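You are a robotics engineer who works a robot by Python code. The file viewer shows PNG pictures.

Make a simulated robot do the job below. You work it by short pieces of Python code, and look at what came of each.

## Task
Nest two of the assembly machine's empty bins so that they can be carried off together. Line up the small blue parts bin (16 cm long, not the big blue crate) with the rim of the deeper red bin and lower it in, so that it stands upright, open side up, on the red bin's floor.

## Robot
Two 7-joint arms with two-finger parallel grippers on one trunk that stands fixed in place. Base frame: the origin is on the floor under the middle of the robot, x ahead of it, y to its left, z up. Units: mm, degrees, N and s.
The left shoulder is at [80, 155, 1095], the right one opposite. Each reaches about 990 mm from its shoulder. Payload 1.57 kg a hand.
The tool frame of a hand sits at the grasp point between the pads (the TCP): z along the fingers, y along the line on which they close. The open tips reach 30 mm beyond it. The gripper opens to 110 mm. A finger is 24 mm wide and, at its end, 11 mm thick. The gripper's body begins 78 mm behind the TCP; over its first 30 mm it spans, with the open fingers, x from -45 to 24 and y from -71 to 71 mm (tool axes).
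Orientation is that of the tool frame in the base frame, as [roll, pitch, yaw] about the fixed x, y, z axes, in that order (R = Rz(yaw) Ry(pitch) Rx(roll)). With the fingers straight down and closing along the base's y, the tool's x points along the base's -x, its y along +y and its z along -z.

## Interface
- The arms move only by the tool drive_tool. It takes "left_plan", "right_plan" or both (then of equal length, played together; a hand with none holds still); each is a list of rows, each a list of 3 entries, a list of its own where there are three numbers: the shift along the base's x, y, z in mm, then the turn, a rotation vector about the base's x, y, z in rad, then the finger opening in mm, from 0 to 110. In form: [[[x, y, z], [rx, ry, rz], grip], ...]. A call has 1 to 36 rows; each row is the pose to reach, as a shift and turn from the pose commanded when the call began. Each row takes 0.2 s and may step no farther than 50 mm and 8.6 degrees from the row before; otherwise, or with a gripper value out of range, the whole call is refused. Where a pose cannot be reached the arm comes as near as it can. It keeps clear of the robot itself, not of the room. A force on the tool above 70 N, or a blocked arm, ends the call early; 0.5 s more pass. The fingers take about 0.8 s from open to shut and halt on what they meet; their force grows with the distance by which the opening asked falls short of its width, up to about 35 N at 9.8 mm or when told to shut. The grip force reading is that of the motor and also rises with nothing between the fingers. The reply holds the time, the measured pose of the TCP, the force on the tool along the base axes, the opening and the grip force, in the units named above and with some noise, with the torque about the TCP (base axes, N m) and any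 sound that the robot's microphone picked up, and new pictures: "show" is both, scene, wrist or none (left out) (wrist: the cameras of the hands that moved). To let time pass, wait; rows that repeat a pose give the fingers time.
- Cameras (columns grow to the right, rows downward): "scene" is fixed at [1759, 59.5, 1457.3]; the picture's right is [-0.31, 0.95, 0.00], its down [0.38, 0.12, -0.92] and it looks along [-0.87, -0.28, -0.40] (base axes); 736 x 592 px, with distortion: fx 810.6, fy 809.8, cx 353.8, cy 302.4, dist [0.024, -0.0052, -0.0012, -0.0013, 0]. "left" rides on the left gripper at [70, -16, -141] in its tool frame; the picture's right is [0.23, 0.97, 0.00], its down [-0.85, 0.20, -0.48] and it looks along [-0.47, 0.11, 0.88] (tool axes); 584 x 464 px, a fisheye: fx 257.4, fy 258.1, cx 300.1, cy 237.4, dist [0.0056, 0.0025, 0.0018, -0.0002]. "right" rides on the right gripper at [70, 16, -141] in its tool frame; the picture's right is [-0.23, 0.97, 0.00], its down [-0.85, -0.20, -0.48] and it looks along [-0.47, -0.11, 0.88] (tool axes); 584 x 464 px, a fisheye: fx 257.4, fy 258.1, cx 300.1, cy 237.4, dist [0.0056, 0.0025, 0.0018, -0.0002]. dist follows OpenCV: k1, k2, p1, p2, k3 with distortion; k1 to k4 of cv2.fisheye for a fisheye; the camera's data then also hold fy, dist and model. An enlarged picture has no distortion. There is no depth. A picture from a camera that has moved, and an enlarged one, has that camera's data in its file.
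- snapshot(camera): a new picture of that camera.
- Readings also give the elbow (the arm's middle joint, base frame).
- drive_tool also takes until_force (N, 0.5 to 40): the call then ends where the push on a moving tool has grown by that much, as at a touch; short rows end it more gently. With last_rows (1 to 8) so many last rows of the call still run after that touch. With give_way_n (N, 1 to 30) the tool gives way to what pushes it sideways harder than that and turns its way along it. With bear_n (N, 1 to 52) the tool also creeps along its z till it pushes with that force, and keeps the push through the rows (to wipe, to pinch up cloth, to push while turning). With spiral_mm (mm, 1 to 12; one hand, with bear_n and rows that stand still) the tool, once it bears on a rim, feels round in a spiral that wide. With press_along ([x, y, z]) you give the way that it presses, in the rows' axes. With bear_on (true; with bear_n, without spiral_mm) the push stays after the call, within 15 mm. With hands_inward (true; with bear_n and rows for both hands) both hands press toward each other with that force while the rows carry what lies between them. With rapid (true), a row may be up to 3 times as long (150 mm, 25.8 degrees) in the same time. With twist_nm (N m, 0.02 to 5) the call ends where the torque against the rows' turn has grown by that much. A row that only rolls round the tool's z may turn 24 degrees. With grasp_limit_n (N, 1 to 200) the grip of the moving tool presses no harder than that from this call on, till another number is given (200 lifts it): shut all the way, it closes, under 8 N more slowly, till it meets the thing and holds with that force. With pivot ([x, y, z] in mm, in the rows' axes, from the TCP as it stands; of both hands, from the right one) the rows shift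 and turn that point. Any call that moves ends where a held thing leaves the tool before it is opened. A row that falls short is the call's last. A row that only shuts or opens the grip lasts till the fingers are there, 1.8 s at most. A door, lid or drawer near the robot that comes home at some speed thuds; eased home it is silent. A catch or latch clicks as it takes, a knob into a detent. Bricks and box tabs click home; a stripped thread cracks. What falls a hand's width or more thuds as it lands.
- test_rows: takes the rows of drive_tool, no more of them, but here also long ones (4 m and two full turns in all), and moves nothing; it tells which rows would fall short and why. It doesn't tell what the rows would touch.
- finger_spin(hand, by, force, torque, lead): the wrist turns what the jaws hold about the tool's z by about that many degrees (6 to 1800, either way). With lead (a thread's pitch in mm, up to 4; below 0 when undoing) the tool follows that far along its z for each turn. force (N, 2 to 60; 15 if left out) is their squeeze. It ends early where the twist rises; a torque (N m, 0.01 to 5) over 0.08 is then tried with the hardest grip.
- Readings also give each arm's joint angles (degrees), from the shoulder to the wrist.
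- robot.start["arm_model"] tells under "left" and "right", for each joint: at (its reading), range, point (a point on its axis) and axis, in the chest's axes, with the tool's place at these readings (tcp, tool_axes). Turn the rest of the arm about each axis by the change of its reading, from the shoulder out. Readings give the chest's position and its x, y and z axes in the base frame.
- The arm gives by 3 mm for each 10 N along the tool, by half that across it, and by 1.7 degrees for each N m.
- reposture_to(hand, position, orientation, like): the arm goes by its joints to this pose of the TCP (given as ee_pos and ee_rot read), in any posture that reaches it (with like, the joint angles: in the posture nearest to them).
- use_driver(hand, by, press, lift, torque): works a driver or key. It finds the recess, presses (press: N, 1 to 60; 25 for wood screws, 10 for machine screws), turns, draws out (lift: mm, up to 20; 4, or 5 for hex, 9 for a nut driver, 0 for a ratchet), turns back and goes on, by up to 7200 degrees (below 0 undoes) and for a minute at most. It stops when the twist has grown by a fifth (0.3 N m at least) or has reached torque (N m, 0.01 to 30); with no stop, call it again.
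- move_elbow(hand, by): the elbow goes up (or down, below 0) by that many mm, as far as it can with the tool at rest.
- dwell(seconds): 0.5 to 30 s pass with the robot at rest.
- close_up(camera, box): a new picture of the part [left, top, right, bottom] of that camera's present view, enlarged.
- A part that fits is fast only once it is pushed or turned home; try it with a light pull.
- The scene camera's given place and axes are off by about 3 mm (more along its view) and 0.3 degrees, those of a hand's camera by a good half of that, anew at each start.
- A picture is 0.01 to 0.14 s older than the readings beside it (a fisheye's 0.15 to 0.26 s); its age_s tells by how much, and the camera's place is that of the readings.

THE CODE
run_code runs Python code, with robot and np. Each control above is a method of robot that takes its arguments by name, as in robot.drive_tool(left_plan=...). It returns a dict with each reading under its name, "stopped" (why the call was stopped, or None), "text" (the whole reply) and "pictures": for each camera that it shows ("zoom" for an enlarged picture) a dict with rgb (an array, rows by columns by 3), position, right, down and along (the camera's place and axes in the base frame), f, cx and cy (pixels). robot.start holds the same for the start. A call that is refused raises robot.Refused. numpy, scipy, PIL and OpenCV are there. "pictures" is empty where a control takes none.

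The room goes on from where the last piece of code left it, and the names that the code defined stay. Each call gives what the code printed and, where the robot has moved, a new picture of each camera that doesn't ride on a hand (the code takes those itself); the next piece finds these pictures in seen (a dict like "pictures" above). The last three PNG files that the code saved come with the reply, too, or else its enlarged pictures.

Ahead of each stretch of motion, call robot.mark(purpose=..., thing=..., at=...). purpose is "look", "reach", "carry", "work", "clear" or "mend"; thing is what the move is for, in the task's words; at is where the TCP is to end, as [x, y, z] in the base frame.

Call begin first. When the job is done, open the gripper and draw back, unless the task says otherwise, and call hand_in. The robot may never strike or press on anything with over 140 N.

Request:
begin()

```text
The code runs in /workdir/runs/start0.
time_s: 0.0
left_ee_pos: [511.9, -7.9, 1160.4]
left_ee_rot: [179.8, -0.1, -179.9]
left_ft_force: [0.4, -0.1, -0.6]
left_ft_torque: [-0.01, -0.02, -0.02]
left_width: 110.0
left_gripper_force: 0.0
left_joint angles: [-27.9, 15.0, -2.4, 96.0, -8.0, 73.0, 28.2]
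left_elbow: [203.7, 154.9, 1469.6]
right_ee_pos: [515.9, -441.5, 1100.9]
right_ee_rot: [179.9, -0.1, -179.9]
right_ft_force: [1.1, -0.4, -0.6]
right_ft_torque: [0.02, 0.0, -0.02]
right_width: 109.9
right_gripper_force: 0.0
right_joint angles: [29.0, 17.3, 0.0, 90.6, -8.6, 67.8, -26.1]
right_elbow: [214.6, -285.1, 1444.8]
chest position: [82.4, -1.9, 1094.8]
chest axes: [[1.0, -0.0002, -0.0029], [0.0002, 1.0, 0.0009], [0.0029, -0.0009, 1.0]]
at 0 s; pictures: scene
```

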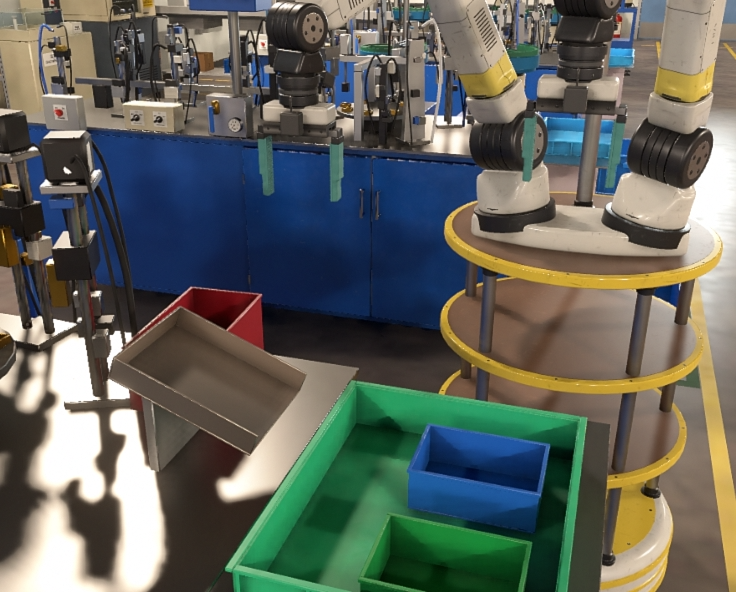

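```python
from PIL import Image
print(robot.start.keys())
print(robot.start['arm_model'])
S=robot.start['pictures']['scene']
print({k:v for k,v in S.items() if k!='rgb'})
L0=robot.snapshot(camera='left')['pictures']['left']
R0=robot.snapshot(camera='right')['pictures']['right']
for n,p in (('L0',L0),('R0',R0)):
    print({k:v for k,v in p.items() if k!='rgb'})
    Image.fromarray(p['rgb']).resize((1168,928),Image.LANCZOS).save(n+'.png')
Image.fromarray(S['rgb']).resize((1472,1184),Image.LANCZOS).save('S0.png')
```

```text
dict_keys(['stopped', 'text', 'time_s', 'left_ee_pos', 'left_ee_rot', 'left_ft_force', 'left_ft_torque', 'left_width', 'left_gripper_force', 'left_joint angles', 'left_elbow', 'right_ee_pos', 'right_ee_rot', 'right_ft_force', 'right_ft_torque', 'right_width', 'right_gripper_force', 'right_joint angles', 'right_elbow', 'chest position', 'chest axes', 'pictures', 'arm_model'])
{'left': {'at': [-27.92, 15.03, -2.4, 96.04, -8.04, 72.99, 28.18], 'range': [[-129.0, 129.0], [-84.0, 118.0], [-147.0, 147.0], [2.0, 147.0], [-164.0, 164.0], [-115.0, 115.0], [-172.0, 172.0]], 'point': [[-2.7, 132.0, -147.9], [-3.1, 156.0, 0.2], [23.5, 160.1, 114.7], [119.3, 152.3, 374.8], [225.4, 101.5, 379.3], [425.1, -5.4, 311.1], [425.4, -5.4, 241.1]], 'axis': [[-0.0028, 0.1602, 0.9871], [0.4686, 0.8722, -0.1402], [-0.2263, -0.0349, -0.9734], [0.4324, 0.8919, -0.1325], [-0.8442, 0.452, 0.2881], [0.4724, 0.8814, 0.0014], [-0.0047, 0.001, 1.0]], 'slides': [False, False, False, False, False, False, False], 'tcp': [426.2, -5.6, 68.1], 'tool_axes': [[-1.0, 0.0002, -0.0047], [0.0003, 1.0, -0.001], [0.0047, -0.001, -1.0]]}, 'right': {'at': [29.03, 17.27, -0.01, 90.56, -8.59, 67.82, -26.1], 'range': [[-129.0, 129.0], [-84.0, 118.0], [-147.0, 147.0], [2.0, 147.0], [-164.0, 164.0], [-115.0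, 115.0], [-172.0, 172.0]], 'point': [[-2.7, -130.2, -147.6], [-3.1, -154.0, 0.5], [27.1, -188.5, 108.8], [129.9, -284.9, 347.6], [232.8, -341.8, 341.4], [429.9, -438.2, 253.1], [430.2, -438.3, 183.1]], 'axis': [[0.0028, 0.1584, -0.9874], [0.4849, 0.8633, 0.1399], [0.257, -0.2935, 0.9208], [0.4851, 0.8632, 0.1398], [0.8333, -0.4079, -0.3732], [0.4401, 0.898, 0.0012], [0.0048, -0.001, -1.0]], 'slides': [False, False, False, False, False, False, False], 'tcp': [431.0, -438.5, 10.1], 'tool_axes': [[-1.0, 0.0002, -0.0048], [0.0002, 1.0, -0.0009], [0.0048, -0.001, -1.0]]}}
{'position': array([1759. ,   59.5, 1457.3]), 'right': array([-0.3096,  0.9509,  0.    ]), 'down': array([ 0.3792,  0.1235, -0.917 ]), 'along': array([-0.872 , -0.2839, -0.3988]), 'f': 810.6, 'cx': 353.8, 'cy': 302.4, 'fy': 809.8, 'dist': array([ 0.024 , -0.0052, -0.0012, -0.0013,  0.    ]), 'model': 'radial', 'age_s': 0.047}
{'position': array([ 443.1,  -26. , 1300.9]), 'right': array([-0.2269,  0.9739,  0.0013]), 'down': array([0.8558, 0.1987, 0.4775]), 'along': array([ 0.4648,  0.1095, -0.8786]), 'f': 257.4, 'cx': 300.1, 'cy': 237.4, 'fy': 258.1, 'dist': array([ 0.0056,  0.0025,  0.0018, -0.0002]), 'model': 'fisheye', 'age_s': 0.172}
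{'position': array([ 447.1, -425. , 1242.6]), 'right': array([2.273e-01, 9.738e-01, 6.000e-04]), 'down': array([ 0.8557, -0.2   ,  0.4772]), 'along': array([ 0.4648, -0.108 , -0.8788]), 'f': 257.4, 'cx': 300.1, 'cy': 237.4, 'fy': 258.1, 'dist': array([ 0.0056,  0.0025,  0.0018, -0.0002]), 'model': 'fisheye', 'age_s': 0.223}
at 0 s; pictures: L0.png, R0.png, S0.png
```

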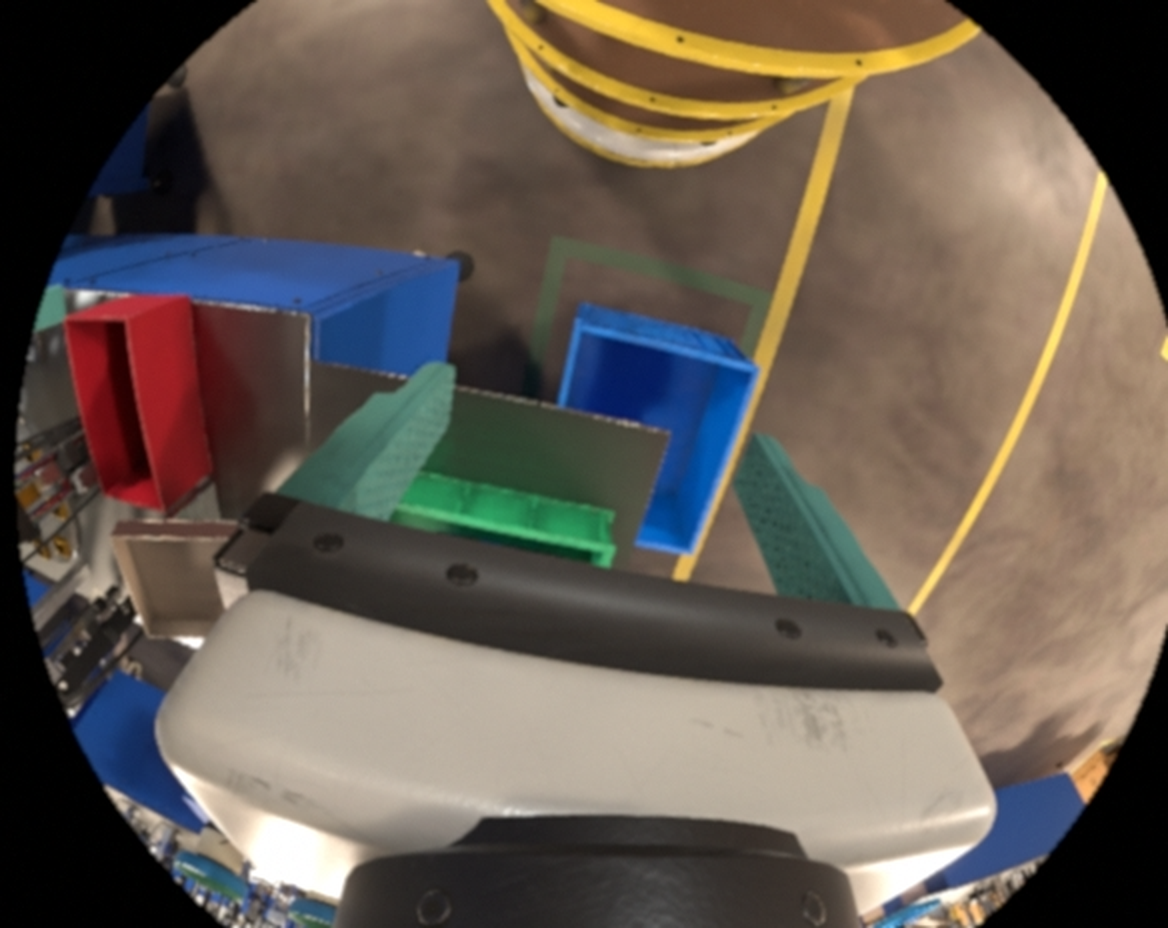

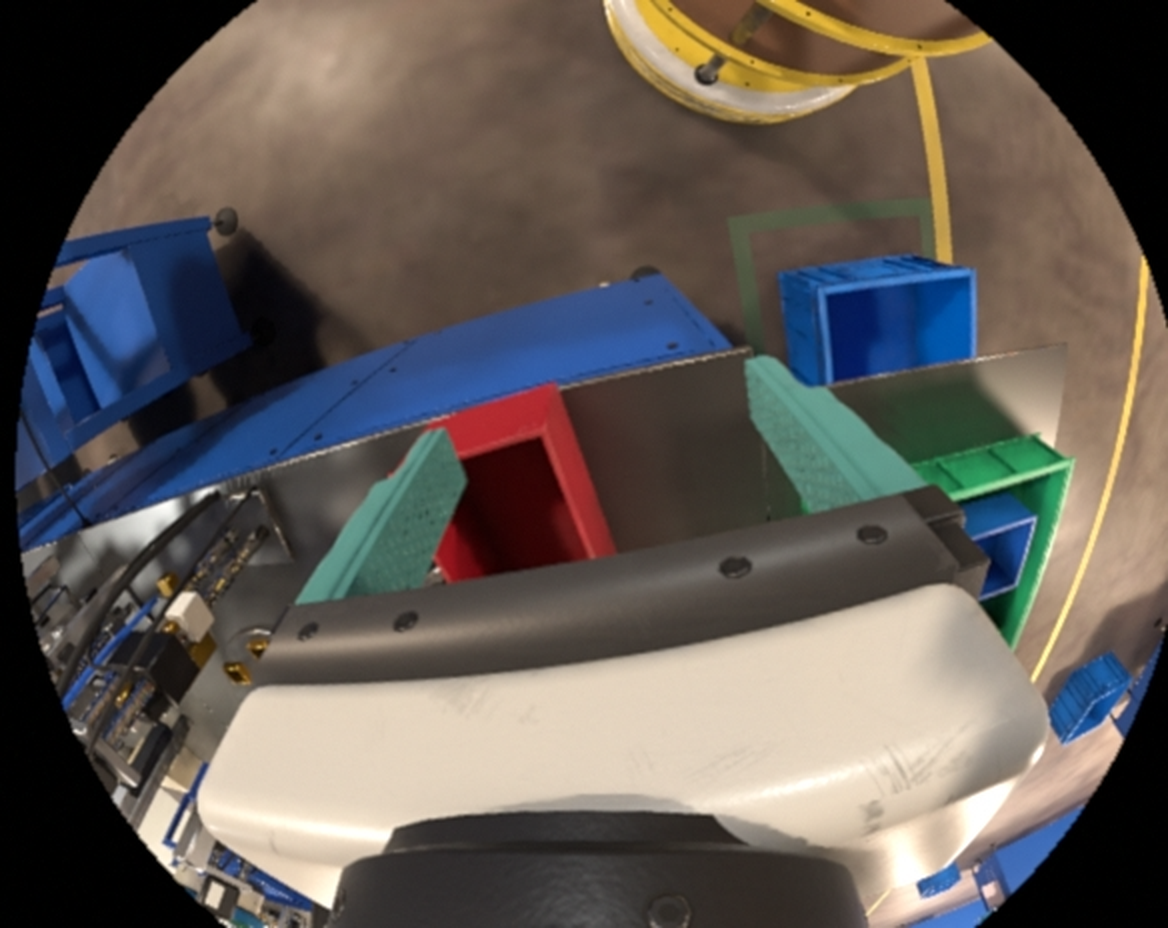

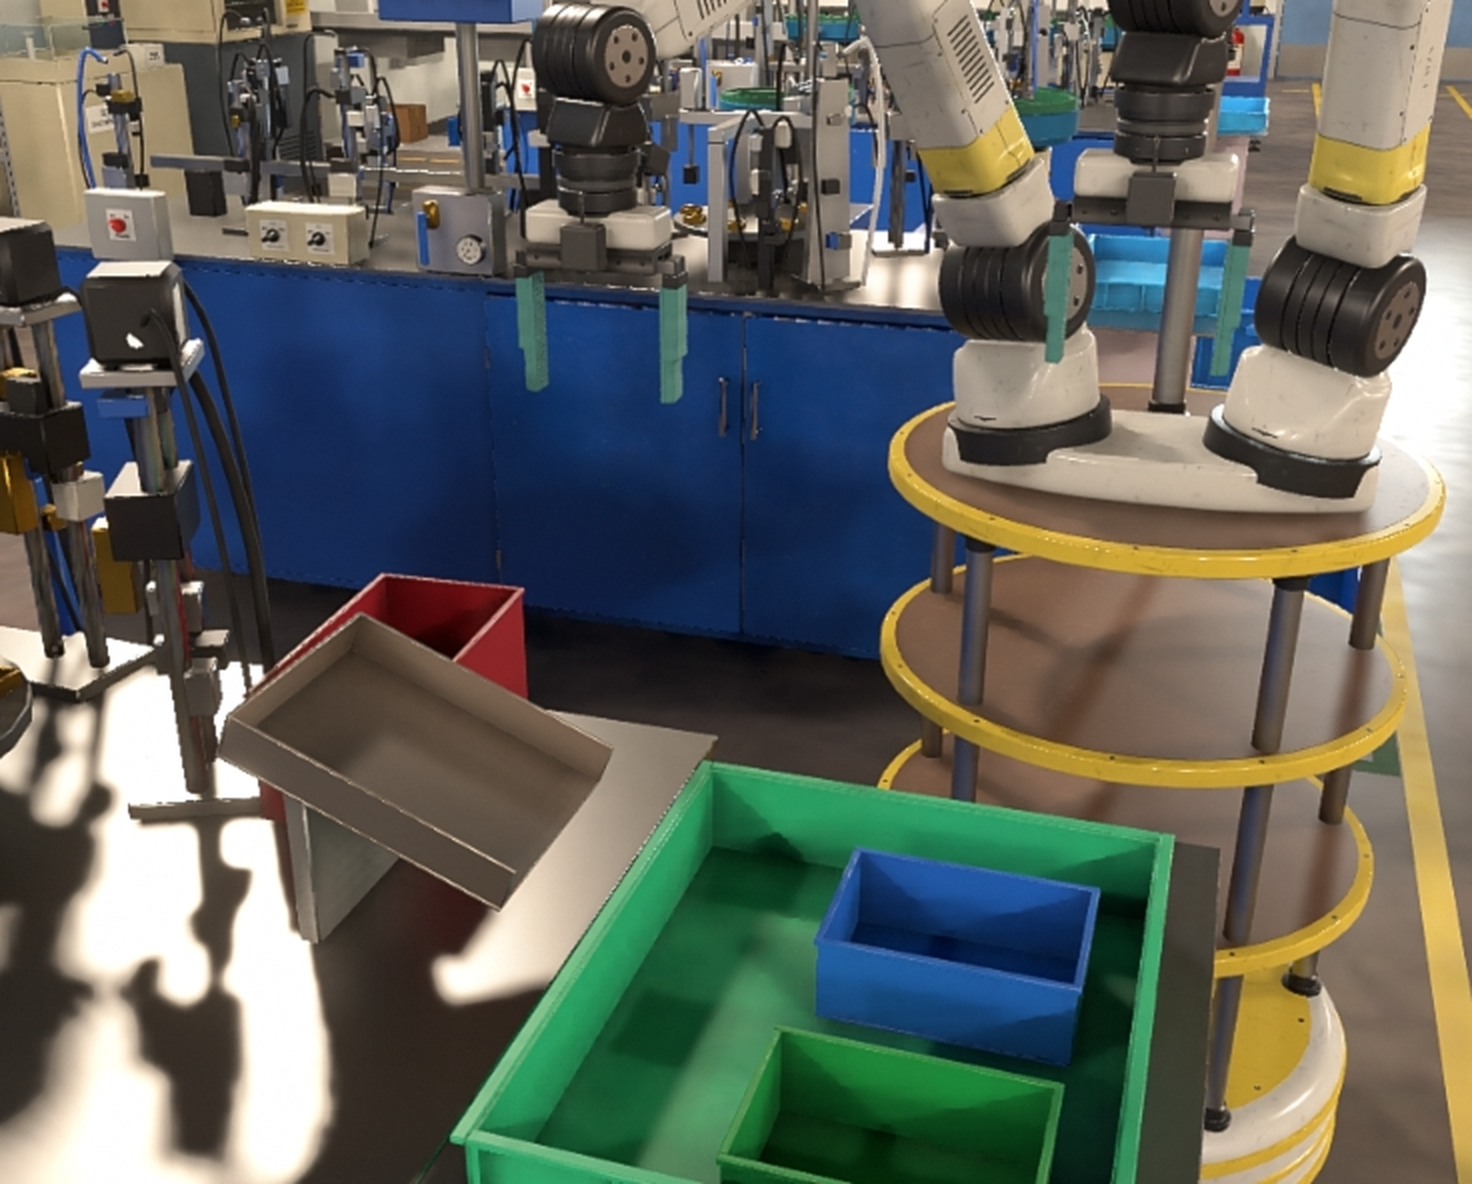

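```python
Z={}
def zoom(name,cam,box):
    p=robot.close_up(camera=cam,box=box)['pictures']['zoom']
    Z[name]=p
    Image.fromarray(p['rgb']).save(name+'.png')
    print(name,p['rgb'].shape,{k:v for k,v in p.items() if k!='rgb'})
    return p
zoom('Sb','scene',[395,410,565,545])
zoom('Sr','scene',[100,270,310,440])
zoom('Lr','left',[15,130,155,270])
```

```text
Sb (589, 736, 3) {'position': array([1759. ,   59.5, 1457.3]), 'right': array([-0.3096,  0.9509,  0.    ]), 'down': array([ 0.3792,  0.1235, -0.917 ]), 'along': array([-0.872 , -0.2839, -0.3988]), 'f': 3511.0, 'cx': -178.5, 'cy': -464.3, 'age_s': 0.047}
Sr (589, 736, 3) {'position': array([1759. ,   59.5, 1457.3]), 'right': array([-0.3096,  0.9509,  0.    ]), 'down': array([ 0.3792,  0.1235, -0.917 ]), 'along': array([-0.872 , -0.2839, -0.3988]), 'f': 2804.6, 'cx': 881.1, 'cy': 112.1, 'age_s': 0.047}
Lr (584, 584, 3) {'position': array([ 443.1,  -26. , 1300.9]), 'right': array([-0.2269,  0.9739,  0.0013]), 'down': array([0.8558, 0.1987, 0.4775]), 'along': array([ 0.4648,  0.1095, -0.8786]), 'f': 246.7, 'cx': 528.9, 'cy': 528.9, 'age_s': 0.172}
at 0 s; pictures: Sb.png, Sr.png, Lr.png
```

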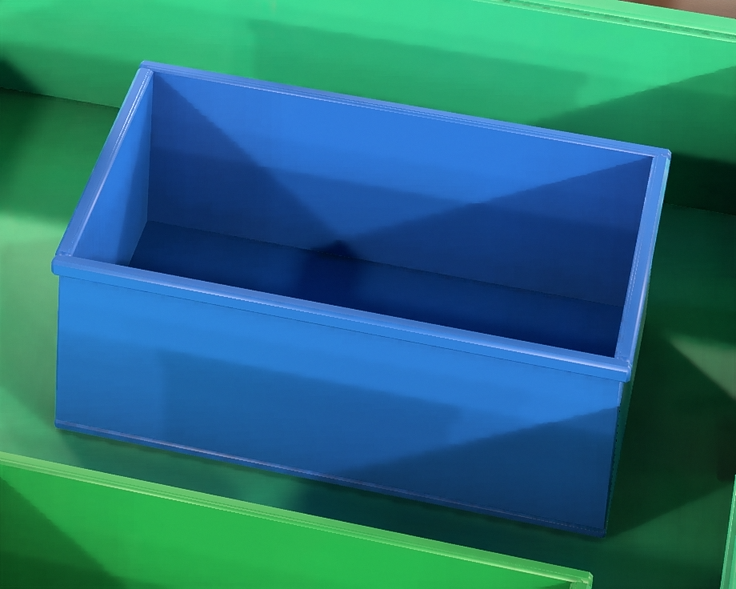

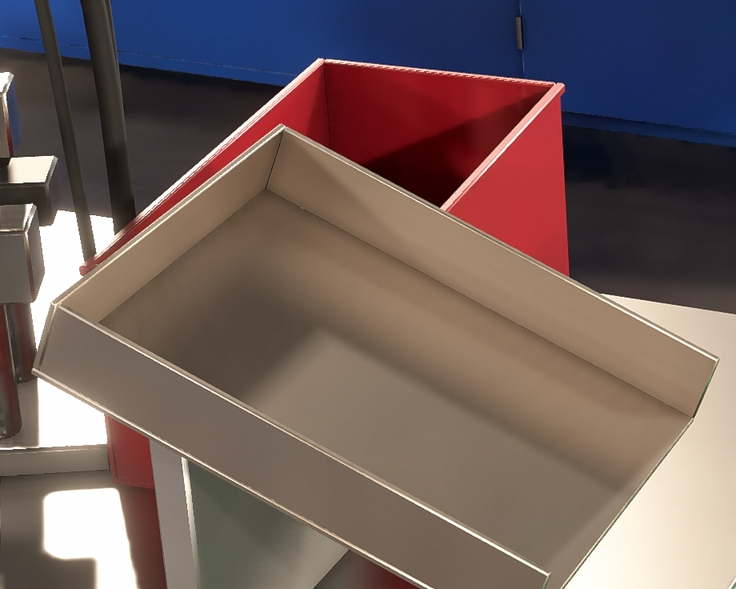

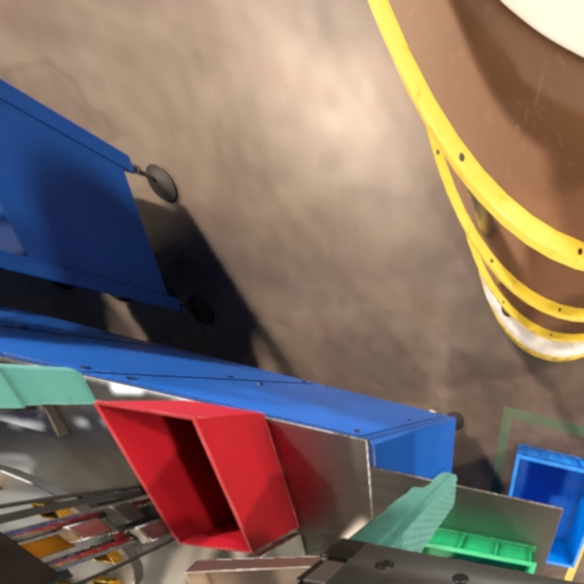

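```python
zoom('Rr','right',[185,180,325,300])
zoom('Rb','right',[445,205,555,325])
```

```text
Rr (584, 584, 3) {'position': array([ 447.1, -425. , 1242.6]), 'right': array([2.273e-01, 9.738e-01, 6.000e-04]), 'down': array([ 0.8557, -0.2   ,  0.4772]), 'along': array([ 0.4648, -0.108 , -0.8788]), 'f': 993.6, 'cx': 485.7, 'cy': 280.5, 'age_s': 0.223}
Rb (584, 584, 3) {'position': array([ 447.1, -425. , 1242.6]), 'right': array([2.273e-01, 9.738e-01, 6.000e-04]), 'down': array([ 0.8557, -0.2   ,  0.4772]), 'along': array([ 0.4648, -0.108 , -0.8788]), 'f': 606.4, 'cx': -383.3, 'cy': 184.1, 'age_s': 0.223}
at 0 s; pictures: Rr.png, Rb.png
```

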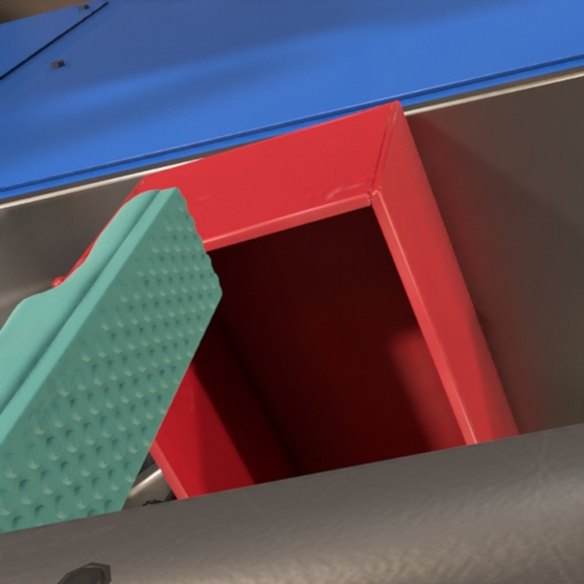

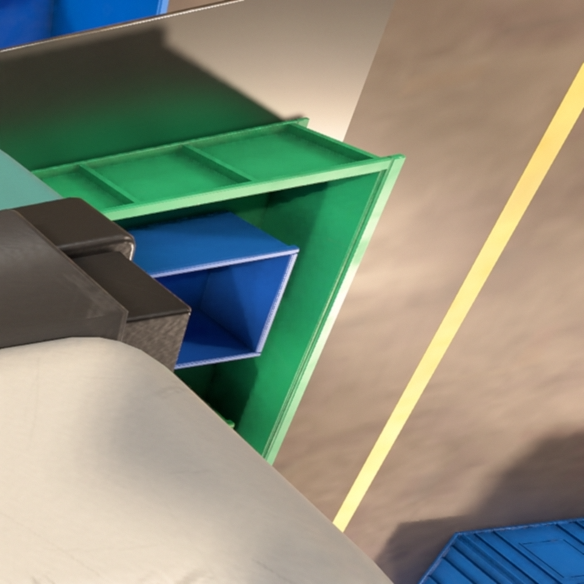

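```python
import cv2
from scipy.spatial.transform import Rotation as Rot
np.set_printoptions(precision=1,suppress=True)
def ray(p,uv):
    uv=np.array(uv,float)
    K=np.array([[p['f'],0,p['cx']],[0,p.get('fy',p['f']),p['cy']],[0,0,1]])
    if p.get('model')=='fisheye':
        n=cv2.fisheye.undistortPoints(uv.reshape(1,1,2),K,np.array(p['dist'])).ravel()
    elif p.get('model')=='radial':
        n=cv2.undistortPoints(uv.reshape(1,1,2),K,np.array(p['dist'])).ravel()
    else: n=[(uv[0]-p['cx'])/p['f'],(uv[1]-p['cy'])/p['f']]
    d=n[0]*np.array(p['right'])+n[1]*np.array(p['down'])+np.array(p['along'])
    return np.array(p['position'],float),d/np.linalg.norm(d)
def tri(*obs):
    A=np.zeros((3,3));b=np.zeros(3);rs=[]
    for p,uv in obs:
        o,d=ray(p,uv);M=np.eye(3)-np.outer(d,d);A+=M;b+=M@o;rs.append((o,M))
    x=np.linalg.solve(A,b)
    return x,np.array([np.linalg.norm(M@(x-o)) for o,M in rs])
def onz(p,uv,z):
    o,d=ray(p,uv);return o+d*(z-o[2])/d[2]
def proj(p,X):
    X=np.atleast_2d(np.array(X,float))-p['position']
    c=np.stack([X@p['right'],X@p['down'],X@p['along']],1)
    K=np.array([[p['f'],0,p['cx']],[0,p.get('fy',p['f']),p['cy']],[0,0,1]])
    if p.get('model')=='fisheye':
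        return cv2.fisheye.projectPoints(c.reshape(-1,1,3),np.zeros(3),np.zeros(3),K,np.array(p['dist']))[0].reshape(-1,2)
    return cv2.projectPoints(c,np.zeros(3),np.zeros(3),K,np.array(p.get('dist',np.zeros(5))))[0].reshape(-1,2)
print('blue',tri((Z['Sb'],(671,150)),(Z['Rb'],(299,249))))
print('blue',tri((Z['Sb'],(630,370)),(Z['Rb'],(260,356))))
print('red lo-',tri((Z['Sr'],(320,59)),(Z['Rr'],(55,282)),(Z['Lr'],(96,402))))
print('red lo+',tri((Z['Sr'],(564,84)),(Z['Rr'],(378,193)),(Z['Lr'],(196,417))))
print('red hi-',tri((Z['Sr'],(81,268)),(Z['Lr'],(179,543))))
print('red bottom lo+',tri((Z['Rr'],(400,101)),(Z['Lr'],(265,413))))
print('green crate lo+',tri((S,(587,418)),(Z['Rb'],(405,155))))
print('tray',tri((Z['Sr'],(281,125)),(Z['Lr'],(186,569))))
```

```text
blue (array([822.2,  23.7, 860.9]), array([2., 2.]))
blue (array([935.2,  23.8, 860.6]), array([1.7, 1.7]))
red lo- (array([ 588.3, -623.7,  908.9]), array([1.8, 3.1, 4.2]))
red lo+ (array([ 579.3, -492.9,  908.8]), array([2., 3., 3.]))
red hi- (array([ 828.9, -608.7,  907.8]), array([1.1, 1.1]))
red bottom lo+ (array([ 583.1, -497.7,  792.9]), array([0.5, 0.5]))
green crate lo+ (array([748.3,  66.2, 865.6]), array([1.7, 1.7]))
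tray (array([ 811.5, -513. ,  980.7]), array([2., 2.]))
at 0 s; pictures: none, as the robot has not moved
```

```python
for uv in [(141,62),(671,150),(630,370),(52,261)]: print('blue',onz(Z['Sb'],uv,860.7))
for z in (790,795,800):
  print('blue bottom',z,onz(Z['Sb'],(56,427),z),onz(Z['Sb'],(606,536),z))
for uv in [(96,402),(196,417),(251,552),(179,543)]: print('red L',onz(Z['Lr'],uv,908.5))
for uv in [(320,59),(564,84),(81,268),(447,211)]: print('red S',onz(Z['Sr'],uv,908.5))
for uv in [(55,282),(378,193),(478,443),(176,498)]: print('red R',onz(Z['Rr'],uv,908.5))
for uv in [(265,413),(299,530)]: print('red bottom L',onz(Z['Lr'],uv,792))
print('tray',tri((Z['Sr'],(281,125)),(L0,(57,261))))
print('tray',tri((Z['Sr'],(54,304)),(L0,(73,318))))
for uv in [(352,381),(587,418),(226,569)]: print('crate',onz(S,uv,865.6))
for uv in [(389,513),(531,541),(359,579)]: print('green bin',onz(S,uv,860.7))
zoom('Sm','scene',[0,90,260,480])
zoom('Lr2','left',[25,140,115,265])
zoom('Sh','scene',[230,0,380,210])
```

```text
blue [ 820.8 -139.5  860.7]
blue [819.6  25.1 860.7]
blue [933.6  25.1 860.7]
blue [ 933.4 -139.2  860.7]
blue bottom 790 [ 917.6 -140.2  790. ] [916.7  22.9 790. ]
blue bottom 795 [ 923.9 -138.7  795. ] [923.   23.1 795. ]
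blue bottom 800 [ 930.2 -137.2  800. ] [929.3  23.4 800. ]
red L [ 590.4 -618.8  908.5]
red L [ 580.  -489.2  908.5]
red L [ 819.1 -481.2  908.5]
red L [ 827.4 -605.7  908.5]
red S [ 583.2 -626.   908.5]
red S [ 574.7 -493.6  908.5]
red S [ 828.5 -609.5  908.5]
red S [ 727.  -483.7  908.5]
red R [ 586.9 -626.8  908.5]
red R [ 579.5 -496.1  908.5]
red R [ 698.7 -486.9  908.5]
red R [ 697.8 -621.4  908.5]
red bottom L [ 583.9 -498.6  792. ]
red bottom L [ 837.4 -488.2  792. ]
tray (array([ 803.9, -515.4,  973.5]), array([6., 6.]))
tray (array([ 981.2, -514.2,  982.9]), array([1.4, 1.4]))
crate [ 746.8 -272.9  865.6]
crate [745.9  67.4 865.6]
crate [1168.3 -272.4  865.6]
green bin [1022.2 -137.6  860.7]
green bin [1020.2   23.9  860.7]
green bin [1134.6 -138.   860.7]
Sm (589, 736, 3) {'position': array([1759. ,   59.5, 1457.3]), 'right': array([-0.3,  1. ,  0. ]), 'down': array([ 0.4,  0.1, -0.9]), 'along': array([-0.9, -0.3, -0.4]), 'f': 1225.2, 'cx': 579.7, 'cy': 320.3, 'age_s': 0.047}
Lr2 (584, 584, 3) {'position': array([ 443.1,  -26. , 1300.9]), 'right': array([-0.2,  1. ,  0. ]), 'down': array([0.9, 0.2, 0.5]), 'along': array([ 0.5,  0.1, -0.9]), 'f': 549.7, 'cx': 1064.7, 'cy': 430.9, 'age_s': 0.172}
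Sh (589, 736, 3) {'position': array([1759. ,   59.5, 1457.3]), 'right': array([-0.3,  1. ,  0. ]), 'down': array([ 0.4,  0.1, -0.9]), 'along': array([-0.9, -0.3, -0.4]), 'f': 2283.3, 'cx': 504.9, 'cy': 848.7, 'age_s': 0.047}
at 0 s; pictures: Sm.png, Lr2.png, Sh.png
```

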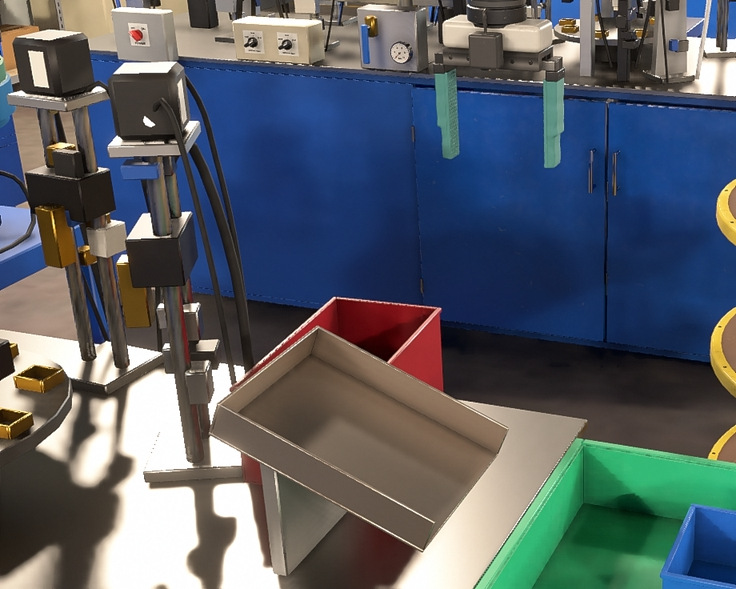

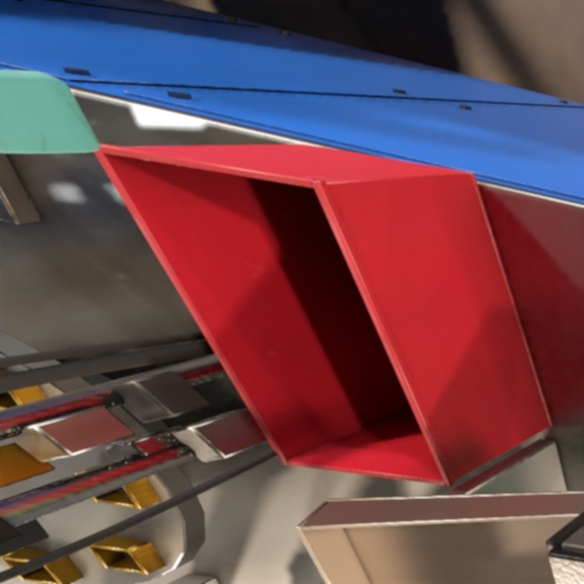

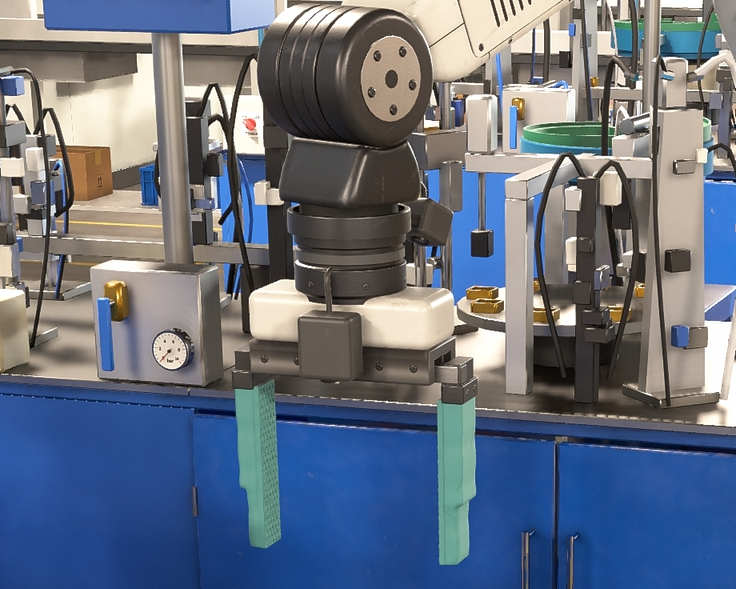

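```python
from scipy.spatial.transform import Slerp
from scipy.interpolate import CubicSpline, PchipInterpolator
Rdown=Rot.from_euler('xyz',[180,0,180],degrees=True)
def Rz(a): return Rot.from_euler('z',a,degrees=True)
def Ry(a): return Rot.from_euler('y',a,degrees=True)
def Rx(a): return Rot.from_euler('x',a,degrees=True)
cmd={'p':np.array(robot.start['right_ee_pos'],float),'R':Rot.from_euler('xyz',robot.start['right_ee_rot'],degrees=True),'g':110.}
def rows_of(poses):
    return [[(np.array(p)-cmd['p']).tolist(),(R*cmd['R'].inv()).as_rotvec().tolist(),float(g)] for p,R,g in poses]
for t in (16,20,23):
    Rg=Ry(-t)*Rdown
    print(t,Rg.as_matrix()[:,2].round(2).tolist())
    Rp=Rz(-86.3)*Rg
    poses=[((848,-136,925),Rg,40),((870,-136,860),Rg,40),((860,-136,980),Rg,0),((625,-550,1000),Rp,0),((625,-550,855),Rp,0)]
    print(robot.test_rows(right_plan=rows_of(poses))['text'])
print('tray',tri((Z['Sr'],(281,125)),(Z['Lr2'],(297,527))))
print('red',tri((Z['Sr'],(320,59)),(Z['Lr2'],(97,148))),tri((Z['Sr'],(564,84)),(Z['Lr2'],(320,181))),tri((Z['Sr'],(81,268)),(Z['Lr2'],(284,464))))
for uv in [(97,148),(320,181),(449,485),(284,464)]: print(onz(Z['Lr2'],uv,907))
```

```text
16 [0.28, 0.0, -0.96]
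every row is in reach
20 [0.34, 0.0, -0.94]
every row is in reach
23 [0.39, 0.0, -0.92]
every row is in reach
tray (array([ 814.8, -511.8,  983.4]), array([0.7, 0.7]))
red (array([ 590.4, -620.9,  910.4]), array([1.7, 1.7])) (array([ 579.8, -490.6,  910.1]), array([1., 1.])) (array([ 829.8, -608.2,  908.7]), array([0.7, 0.7]))
[ 591.3 -622.9  907. ]
[ 580.6 -492.7  907. ]
[ 822.9 -480.8  907. ]
[ 830.9 -609.5  907. ]
at 0 s; pictures: scene
```

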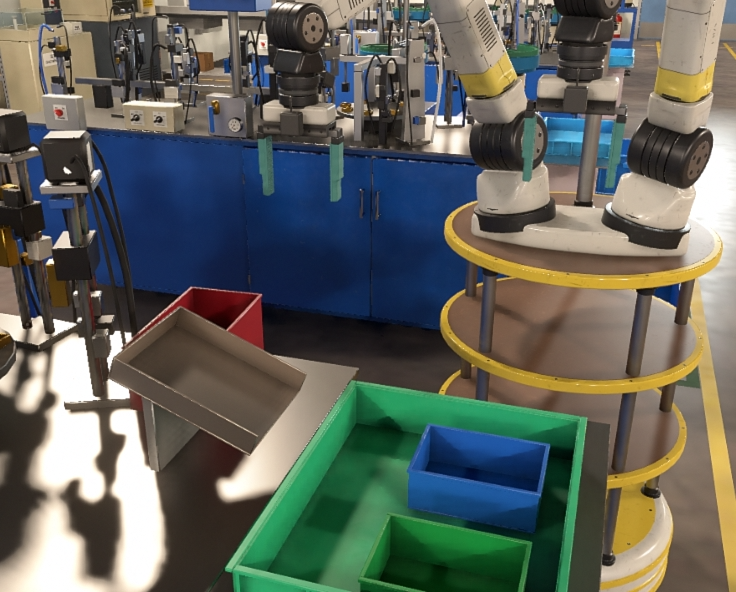

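```python
def ease(n):
    t=np.arange(1,n+1)/n
    return 0.5-0.5*np.cos(np.pi*t)
def line(p,R,g,n):
    s=ease(n);sl=Slerp([0,1],Rot.concatenate([cmd['R'],R]))
    return [(cmd['p']+(np.array(p,float)-cmd['p'])*u,sl(min(u,1.)),cmd['g']+(g-cmd['g'])*u) for u in s]
def drive(poses,**kw):
    global last
    r=robot.drive_tool(right_plan=rows_of(poses),**kw)
    last=r
    if r['stopped'] is None:
        cmd.update(p=np.array(poses[-1][0],float),R=poses[-1][1],g=float(poses[-1][2]))
    else:
        cmd.update(p=np.array(r['right_ee_pos'],float),R=Rot.from_euler('xyz',r['right_ee_rot'],degrees=True))
    print('stopped:',r['stopped']);print('\n'.join(l for l in r['text'].split('\n') if not l.startswith(('left','chest'))))
    return r
Rg=Ry(-18)*Rdown
G=np.array([871,-136,860.])
pre=G-Rg.as_matrix()[:,2]*62
poses=line(pre,Rg,40,17)
poses=[(p+np.array([0,0,45*np.sin(np.pi*u)]),R,g) for (p,R,g),u in zip(poses,ease(17))]
t=robot.test_rows(right_plan=rows_of(poses))['text'];print(t)
if 'every row' in t:
    robot.mark(purpose='reach',thing='small blue parts bin',at=G.tolist())
    r=drive(poses)
    R1=robot.snapshot(camera='right')['pictures']['right']
    Image.fromarray(R1['rgb']).resize((1168,928),Image.LANCZOS).save('R1.png')
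    zoom('Sb1','scene',[385,370,575,545])
```

```text
every row is in reach
stopped: None
time_s: 4.7
right_ee_pos: [851.1, -133.3, 918.8]
right_ee_rot: [-179.9, 18.0, 179.7]
right_ft_force: [0.8, 0.8, 0.2]
right_ft_torque: [-0.02, 0.0, -0.02]
right_width: 38.9
right_gripper_force: 0.1
right_joint angles: [-2.3, 60.2, 0.9, 53.9, -14.0, 48.7, 9.1]
right_elbow: [438.3, -166.7, 1254.8]
right joints allow a turn about the tool's z of: [100.0, -200.0]
Sb1 (589, 736, 3) {'position': array([1759. ,   59.5, 1457.3]), 'right': array([-0.3,  1. ,  0. ]), 'down': array([ 0.4,  0.1, -0.9]), 'along': array([-0.9, -0.3, -0.4]), 'f': 2728.4, 'cx': -56.6, 'cy': -228.0, 'age_s': 0.06}
at 5 s; pictures: scene, R1.png, Sb1.png
```

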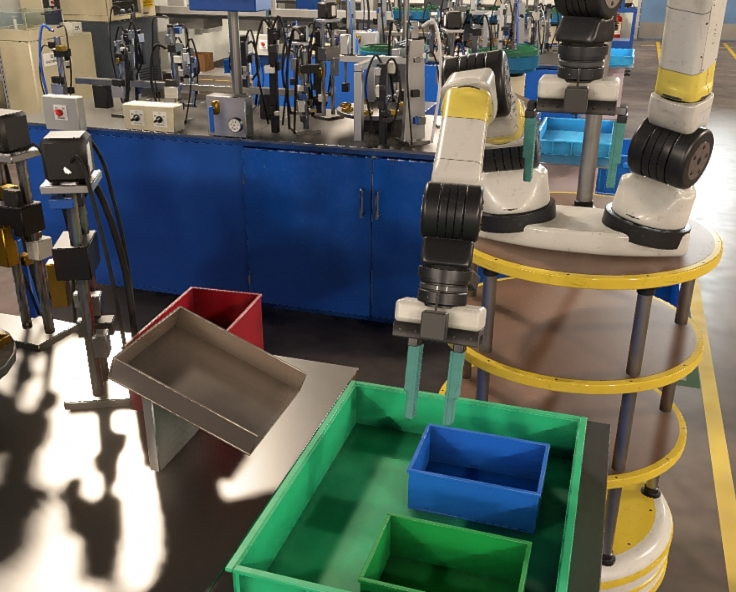

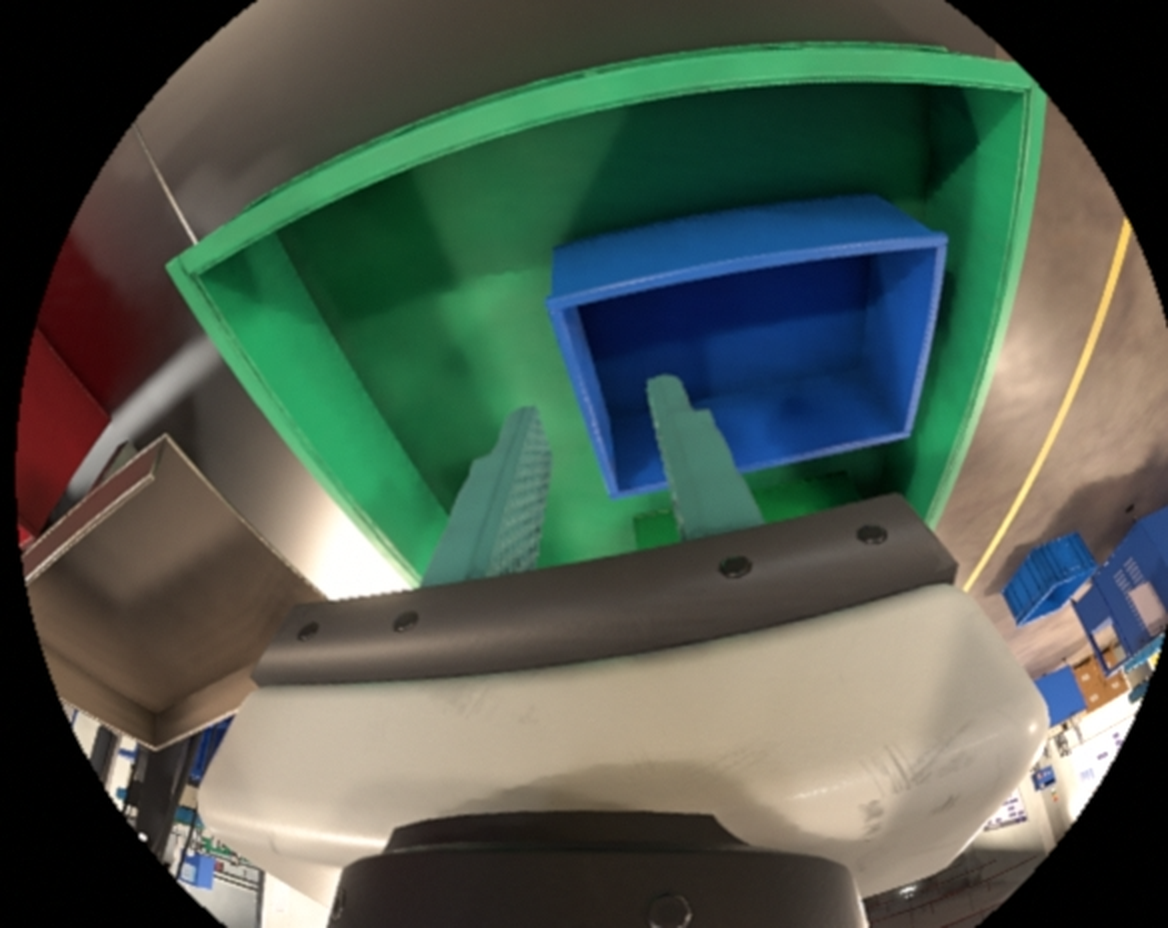

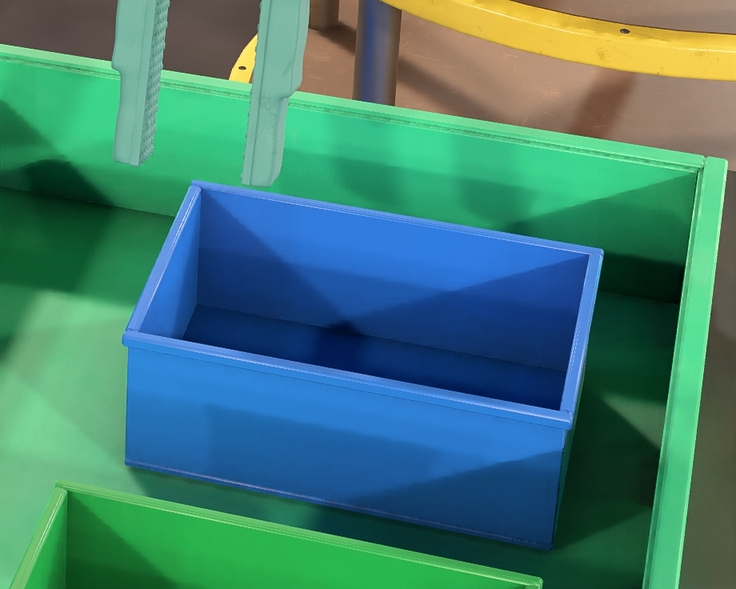

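```python
zoom('Rb1','right',[262,85,482,260])
def h(uv): return ((uv[0]+.5)/2-.5,(uv[1]+.5)/2-.5)
for a,b in [((141,62),(547,303)),((671,150),(947,238)),((630,370),(909,436)),((52,261),(612,498))]:
    print(tri((Z['Sb'],a),(R1,h(b))),onz(R1,h(b),860.7))
print(onz(R1,h((555,249)),799),onz(R1,h((876,195)),799))
print('tray low corner',tri((Z['Sr'],(718,360)),(R1,h((154,478)))))
```

```text
Rb1 (584, 584, 3) {'position': array([ 740.4, -117.6, 1031.4]), 'right': array([0.2, 1. , 0.1]), 'down': array([ 0.7, -0.2,  0.7]), 'along': array([ 0.7, -0.1, -0.7]), 'f': 501.7, 'cx': 84.5, 'cy': 473.9, 'age_s': 0.236}
(array([ 821.7, -141.7,  861.6]), array([2.4, 2.4])) [ 822.5 -144.3  860.7]
(array([822.2,  23. , 860.4]), array([2.7, 2.7])) [822.4  19.5 860.7]
(array([935.2,  22.8, 860.3]), array([2.7, 2.7])) [934.5  19.3 860.7]
(array([ 933. , -141.4,  860.8]), array([2.1, 2.1])) [ 933.7 -143.6  860.7]
[ 825.4 -142.5  799. ] [824.4  20.  799. ]
tray low corner (array([ 815. , -318.8,  906.5]), array([1.3, 1.3]))
at 5 s; pictures: Rb1.png
```

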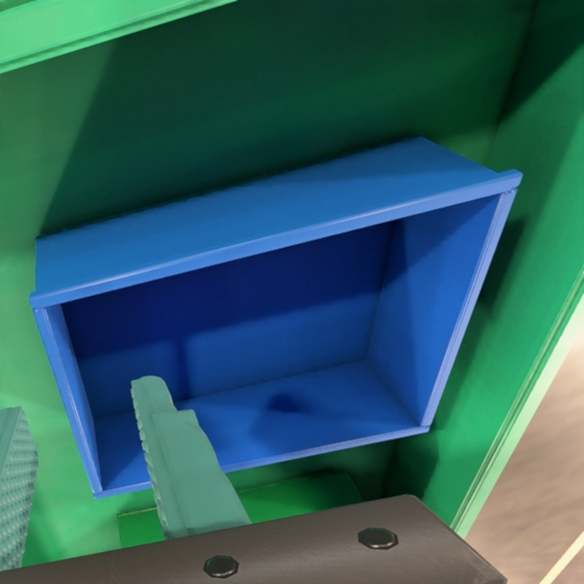

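```python
from PIL import ImageDraw
def pose(r): return np.array(r['right_ee_pos'],float),Rot.from_euler('xyz',r['right_ee_rot'],degrees=True)
def overlay(p,segs,name,sc=2):
    im=Image.fromarray(p['rgb']).resize((p['rgb'].shape[1]*sc,p['rgb'].shape[0]*sc),Image.LANCZOS);d=ImageDraw.Draw(im)
    for pts,col in segs:
        pts=np.array(pts,float)
        q=np.vstack([np.linspace(a,b,12) for a,b in zip(pts[:-1],pts[1:])])
        uv=(proj(p,q)+.5)*sc-.5
        d.line([tuple(x) for x in uv],fill=col,width=1)
    im.save(name+'.png')
def fingers(r):
    p,R=pose(r);w=r['right_width']/2
    return [(p+R.apply([[12,s*w,-30],[12,s*w,30],[-12,s*w,30],[-12,s*w,-30]]),'red') for s in (1,-1)]
zoom('Sf','scene',[390,375,490,475]);zoom('Rf','right',[240,150,360,270])
rr=robot.snapshot(camera='right');print(rr.keys(), rr['text'])
overlay(Z['Sf'],fingers(last),'o1');overlay(Z['Rf'],fingers(last),'o2')
```

```text
Sf (589, 736, 3) {'position': array([1759. ,   59.5, 1457.3]), 'right': array([-0.3,  1. ,  0. ]), 'down': array([ 0.4,  0.1, -0.9]), 'along': array([-0.9, -0.3, -0.4]), 'f': 4770.2, 'cx': -139.5, 'cy': -427.9, 'age_s': 0.06}
Rf (584, 584, 3) {'position': array([ 740.4, -117.6, 1031.4]), 'right': array([0.2, 1. , 0.1]), 'down': array([ 0.7, -0.2,  0.7]), 'along': array([ 0.7, -0.1, -0.7]), 'f': 1183.5, 'cx': 292.4, 'cy': 427.6, 'age_s': 0.236}
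dict_keys(['stopped', 'text', 'taken', 'pictures']) taken
at 5 s; pictures: Rf.png, o1.png, o2.png
```

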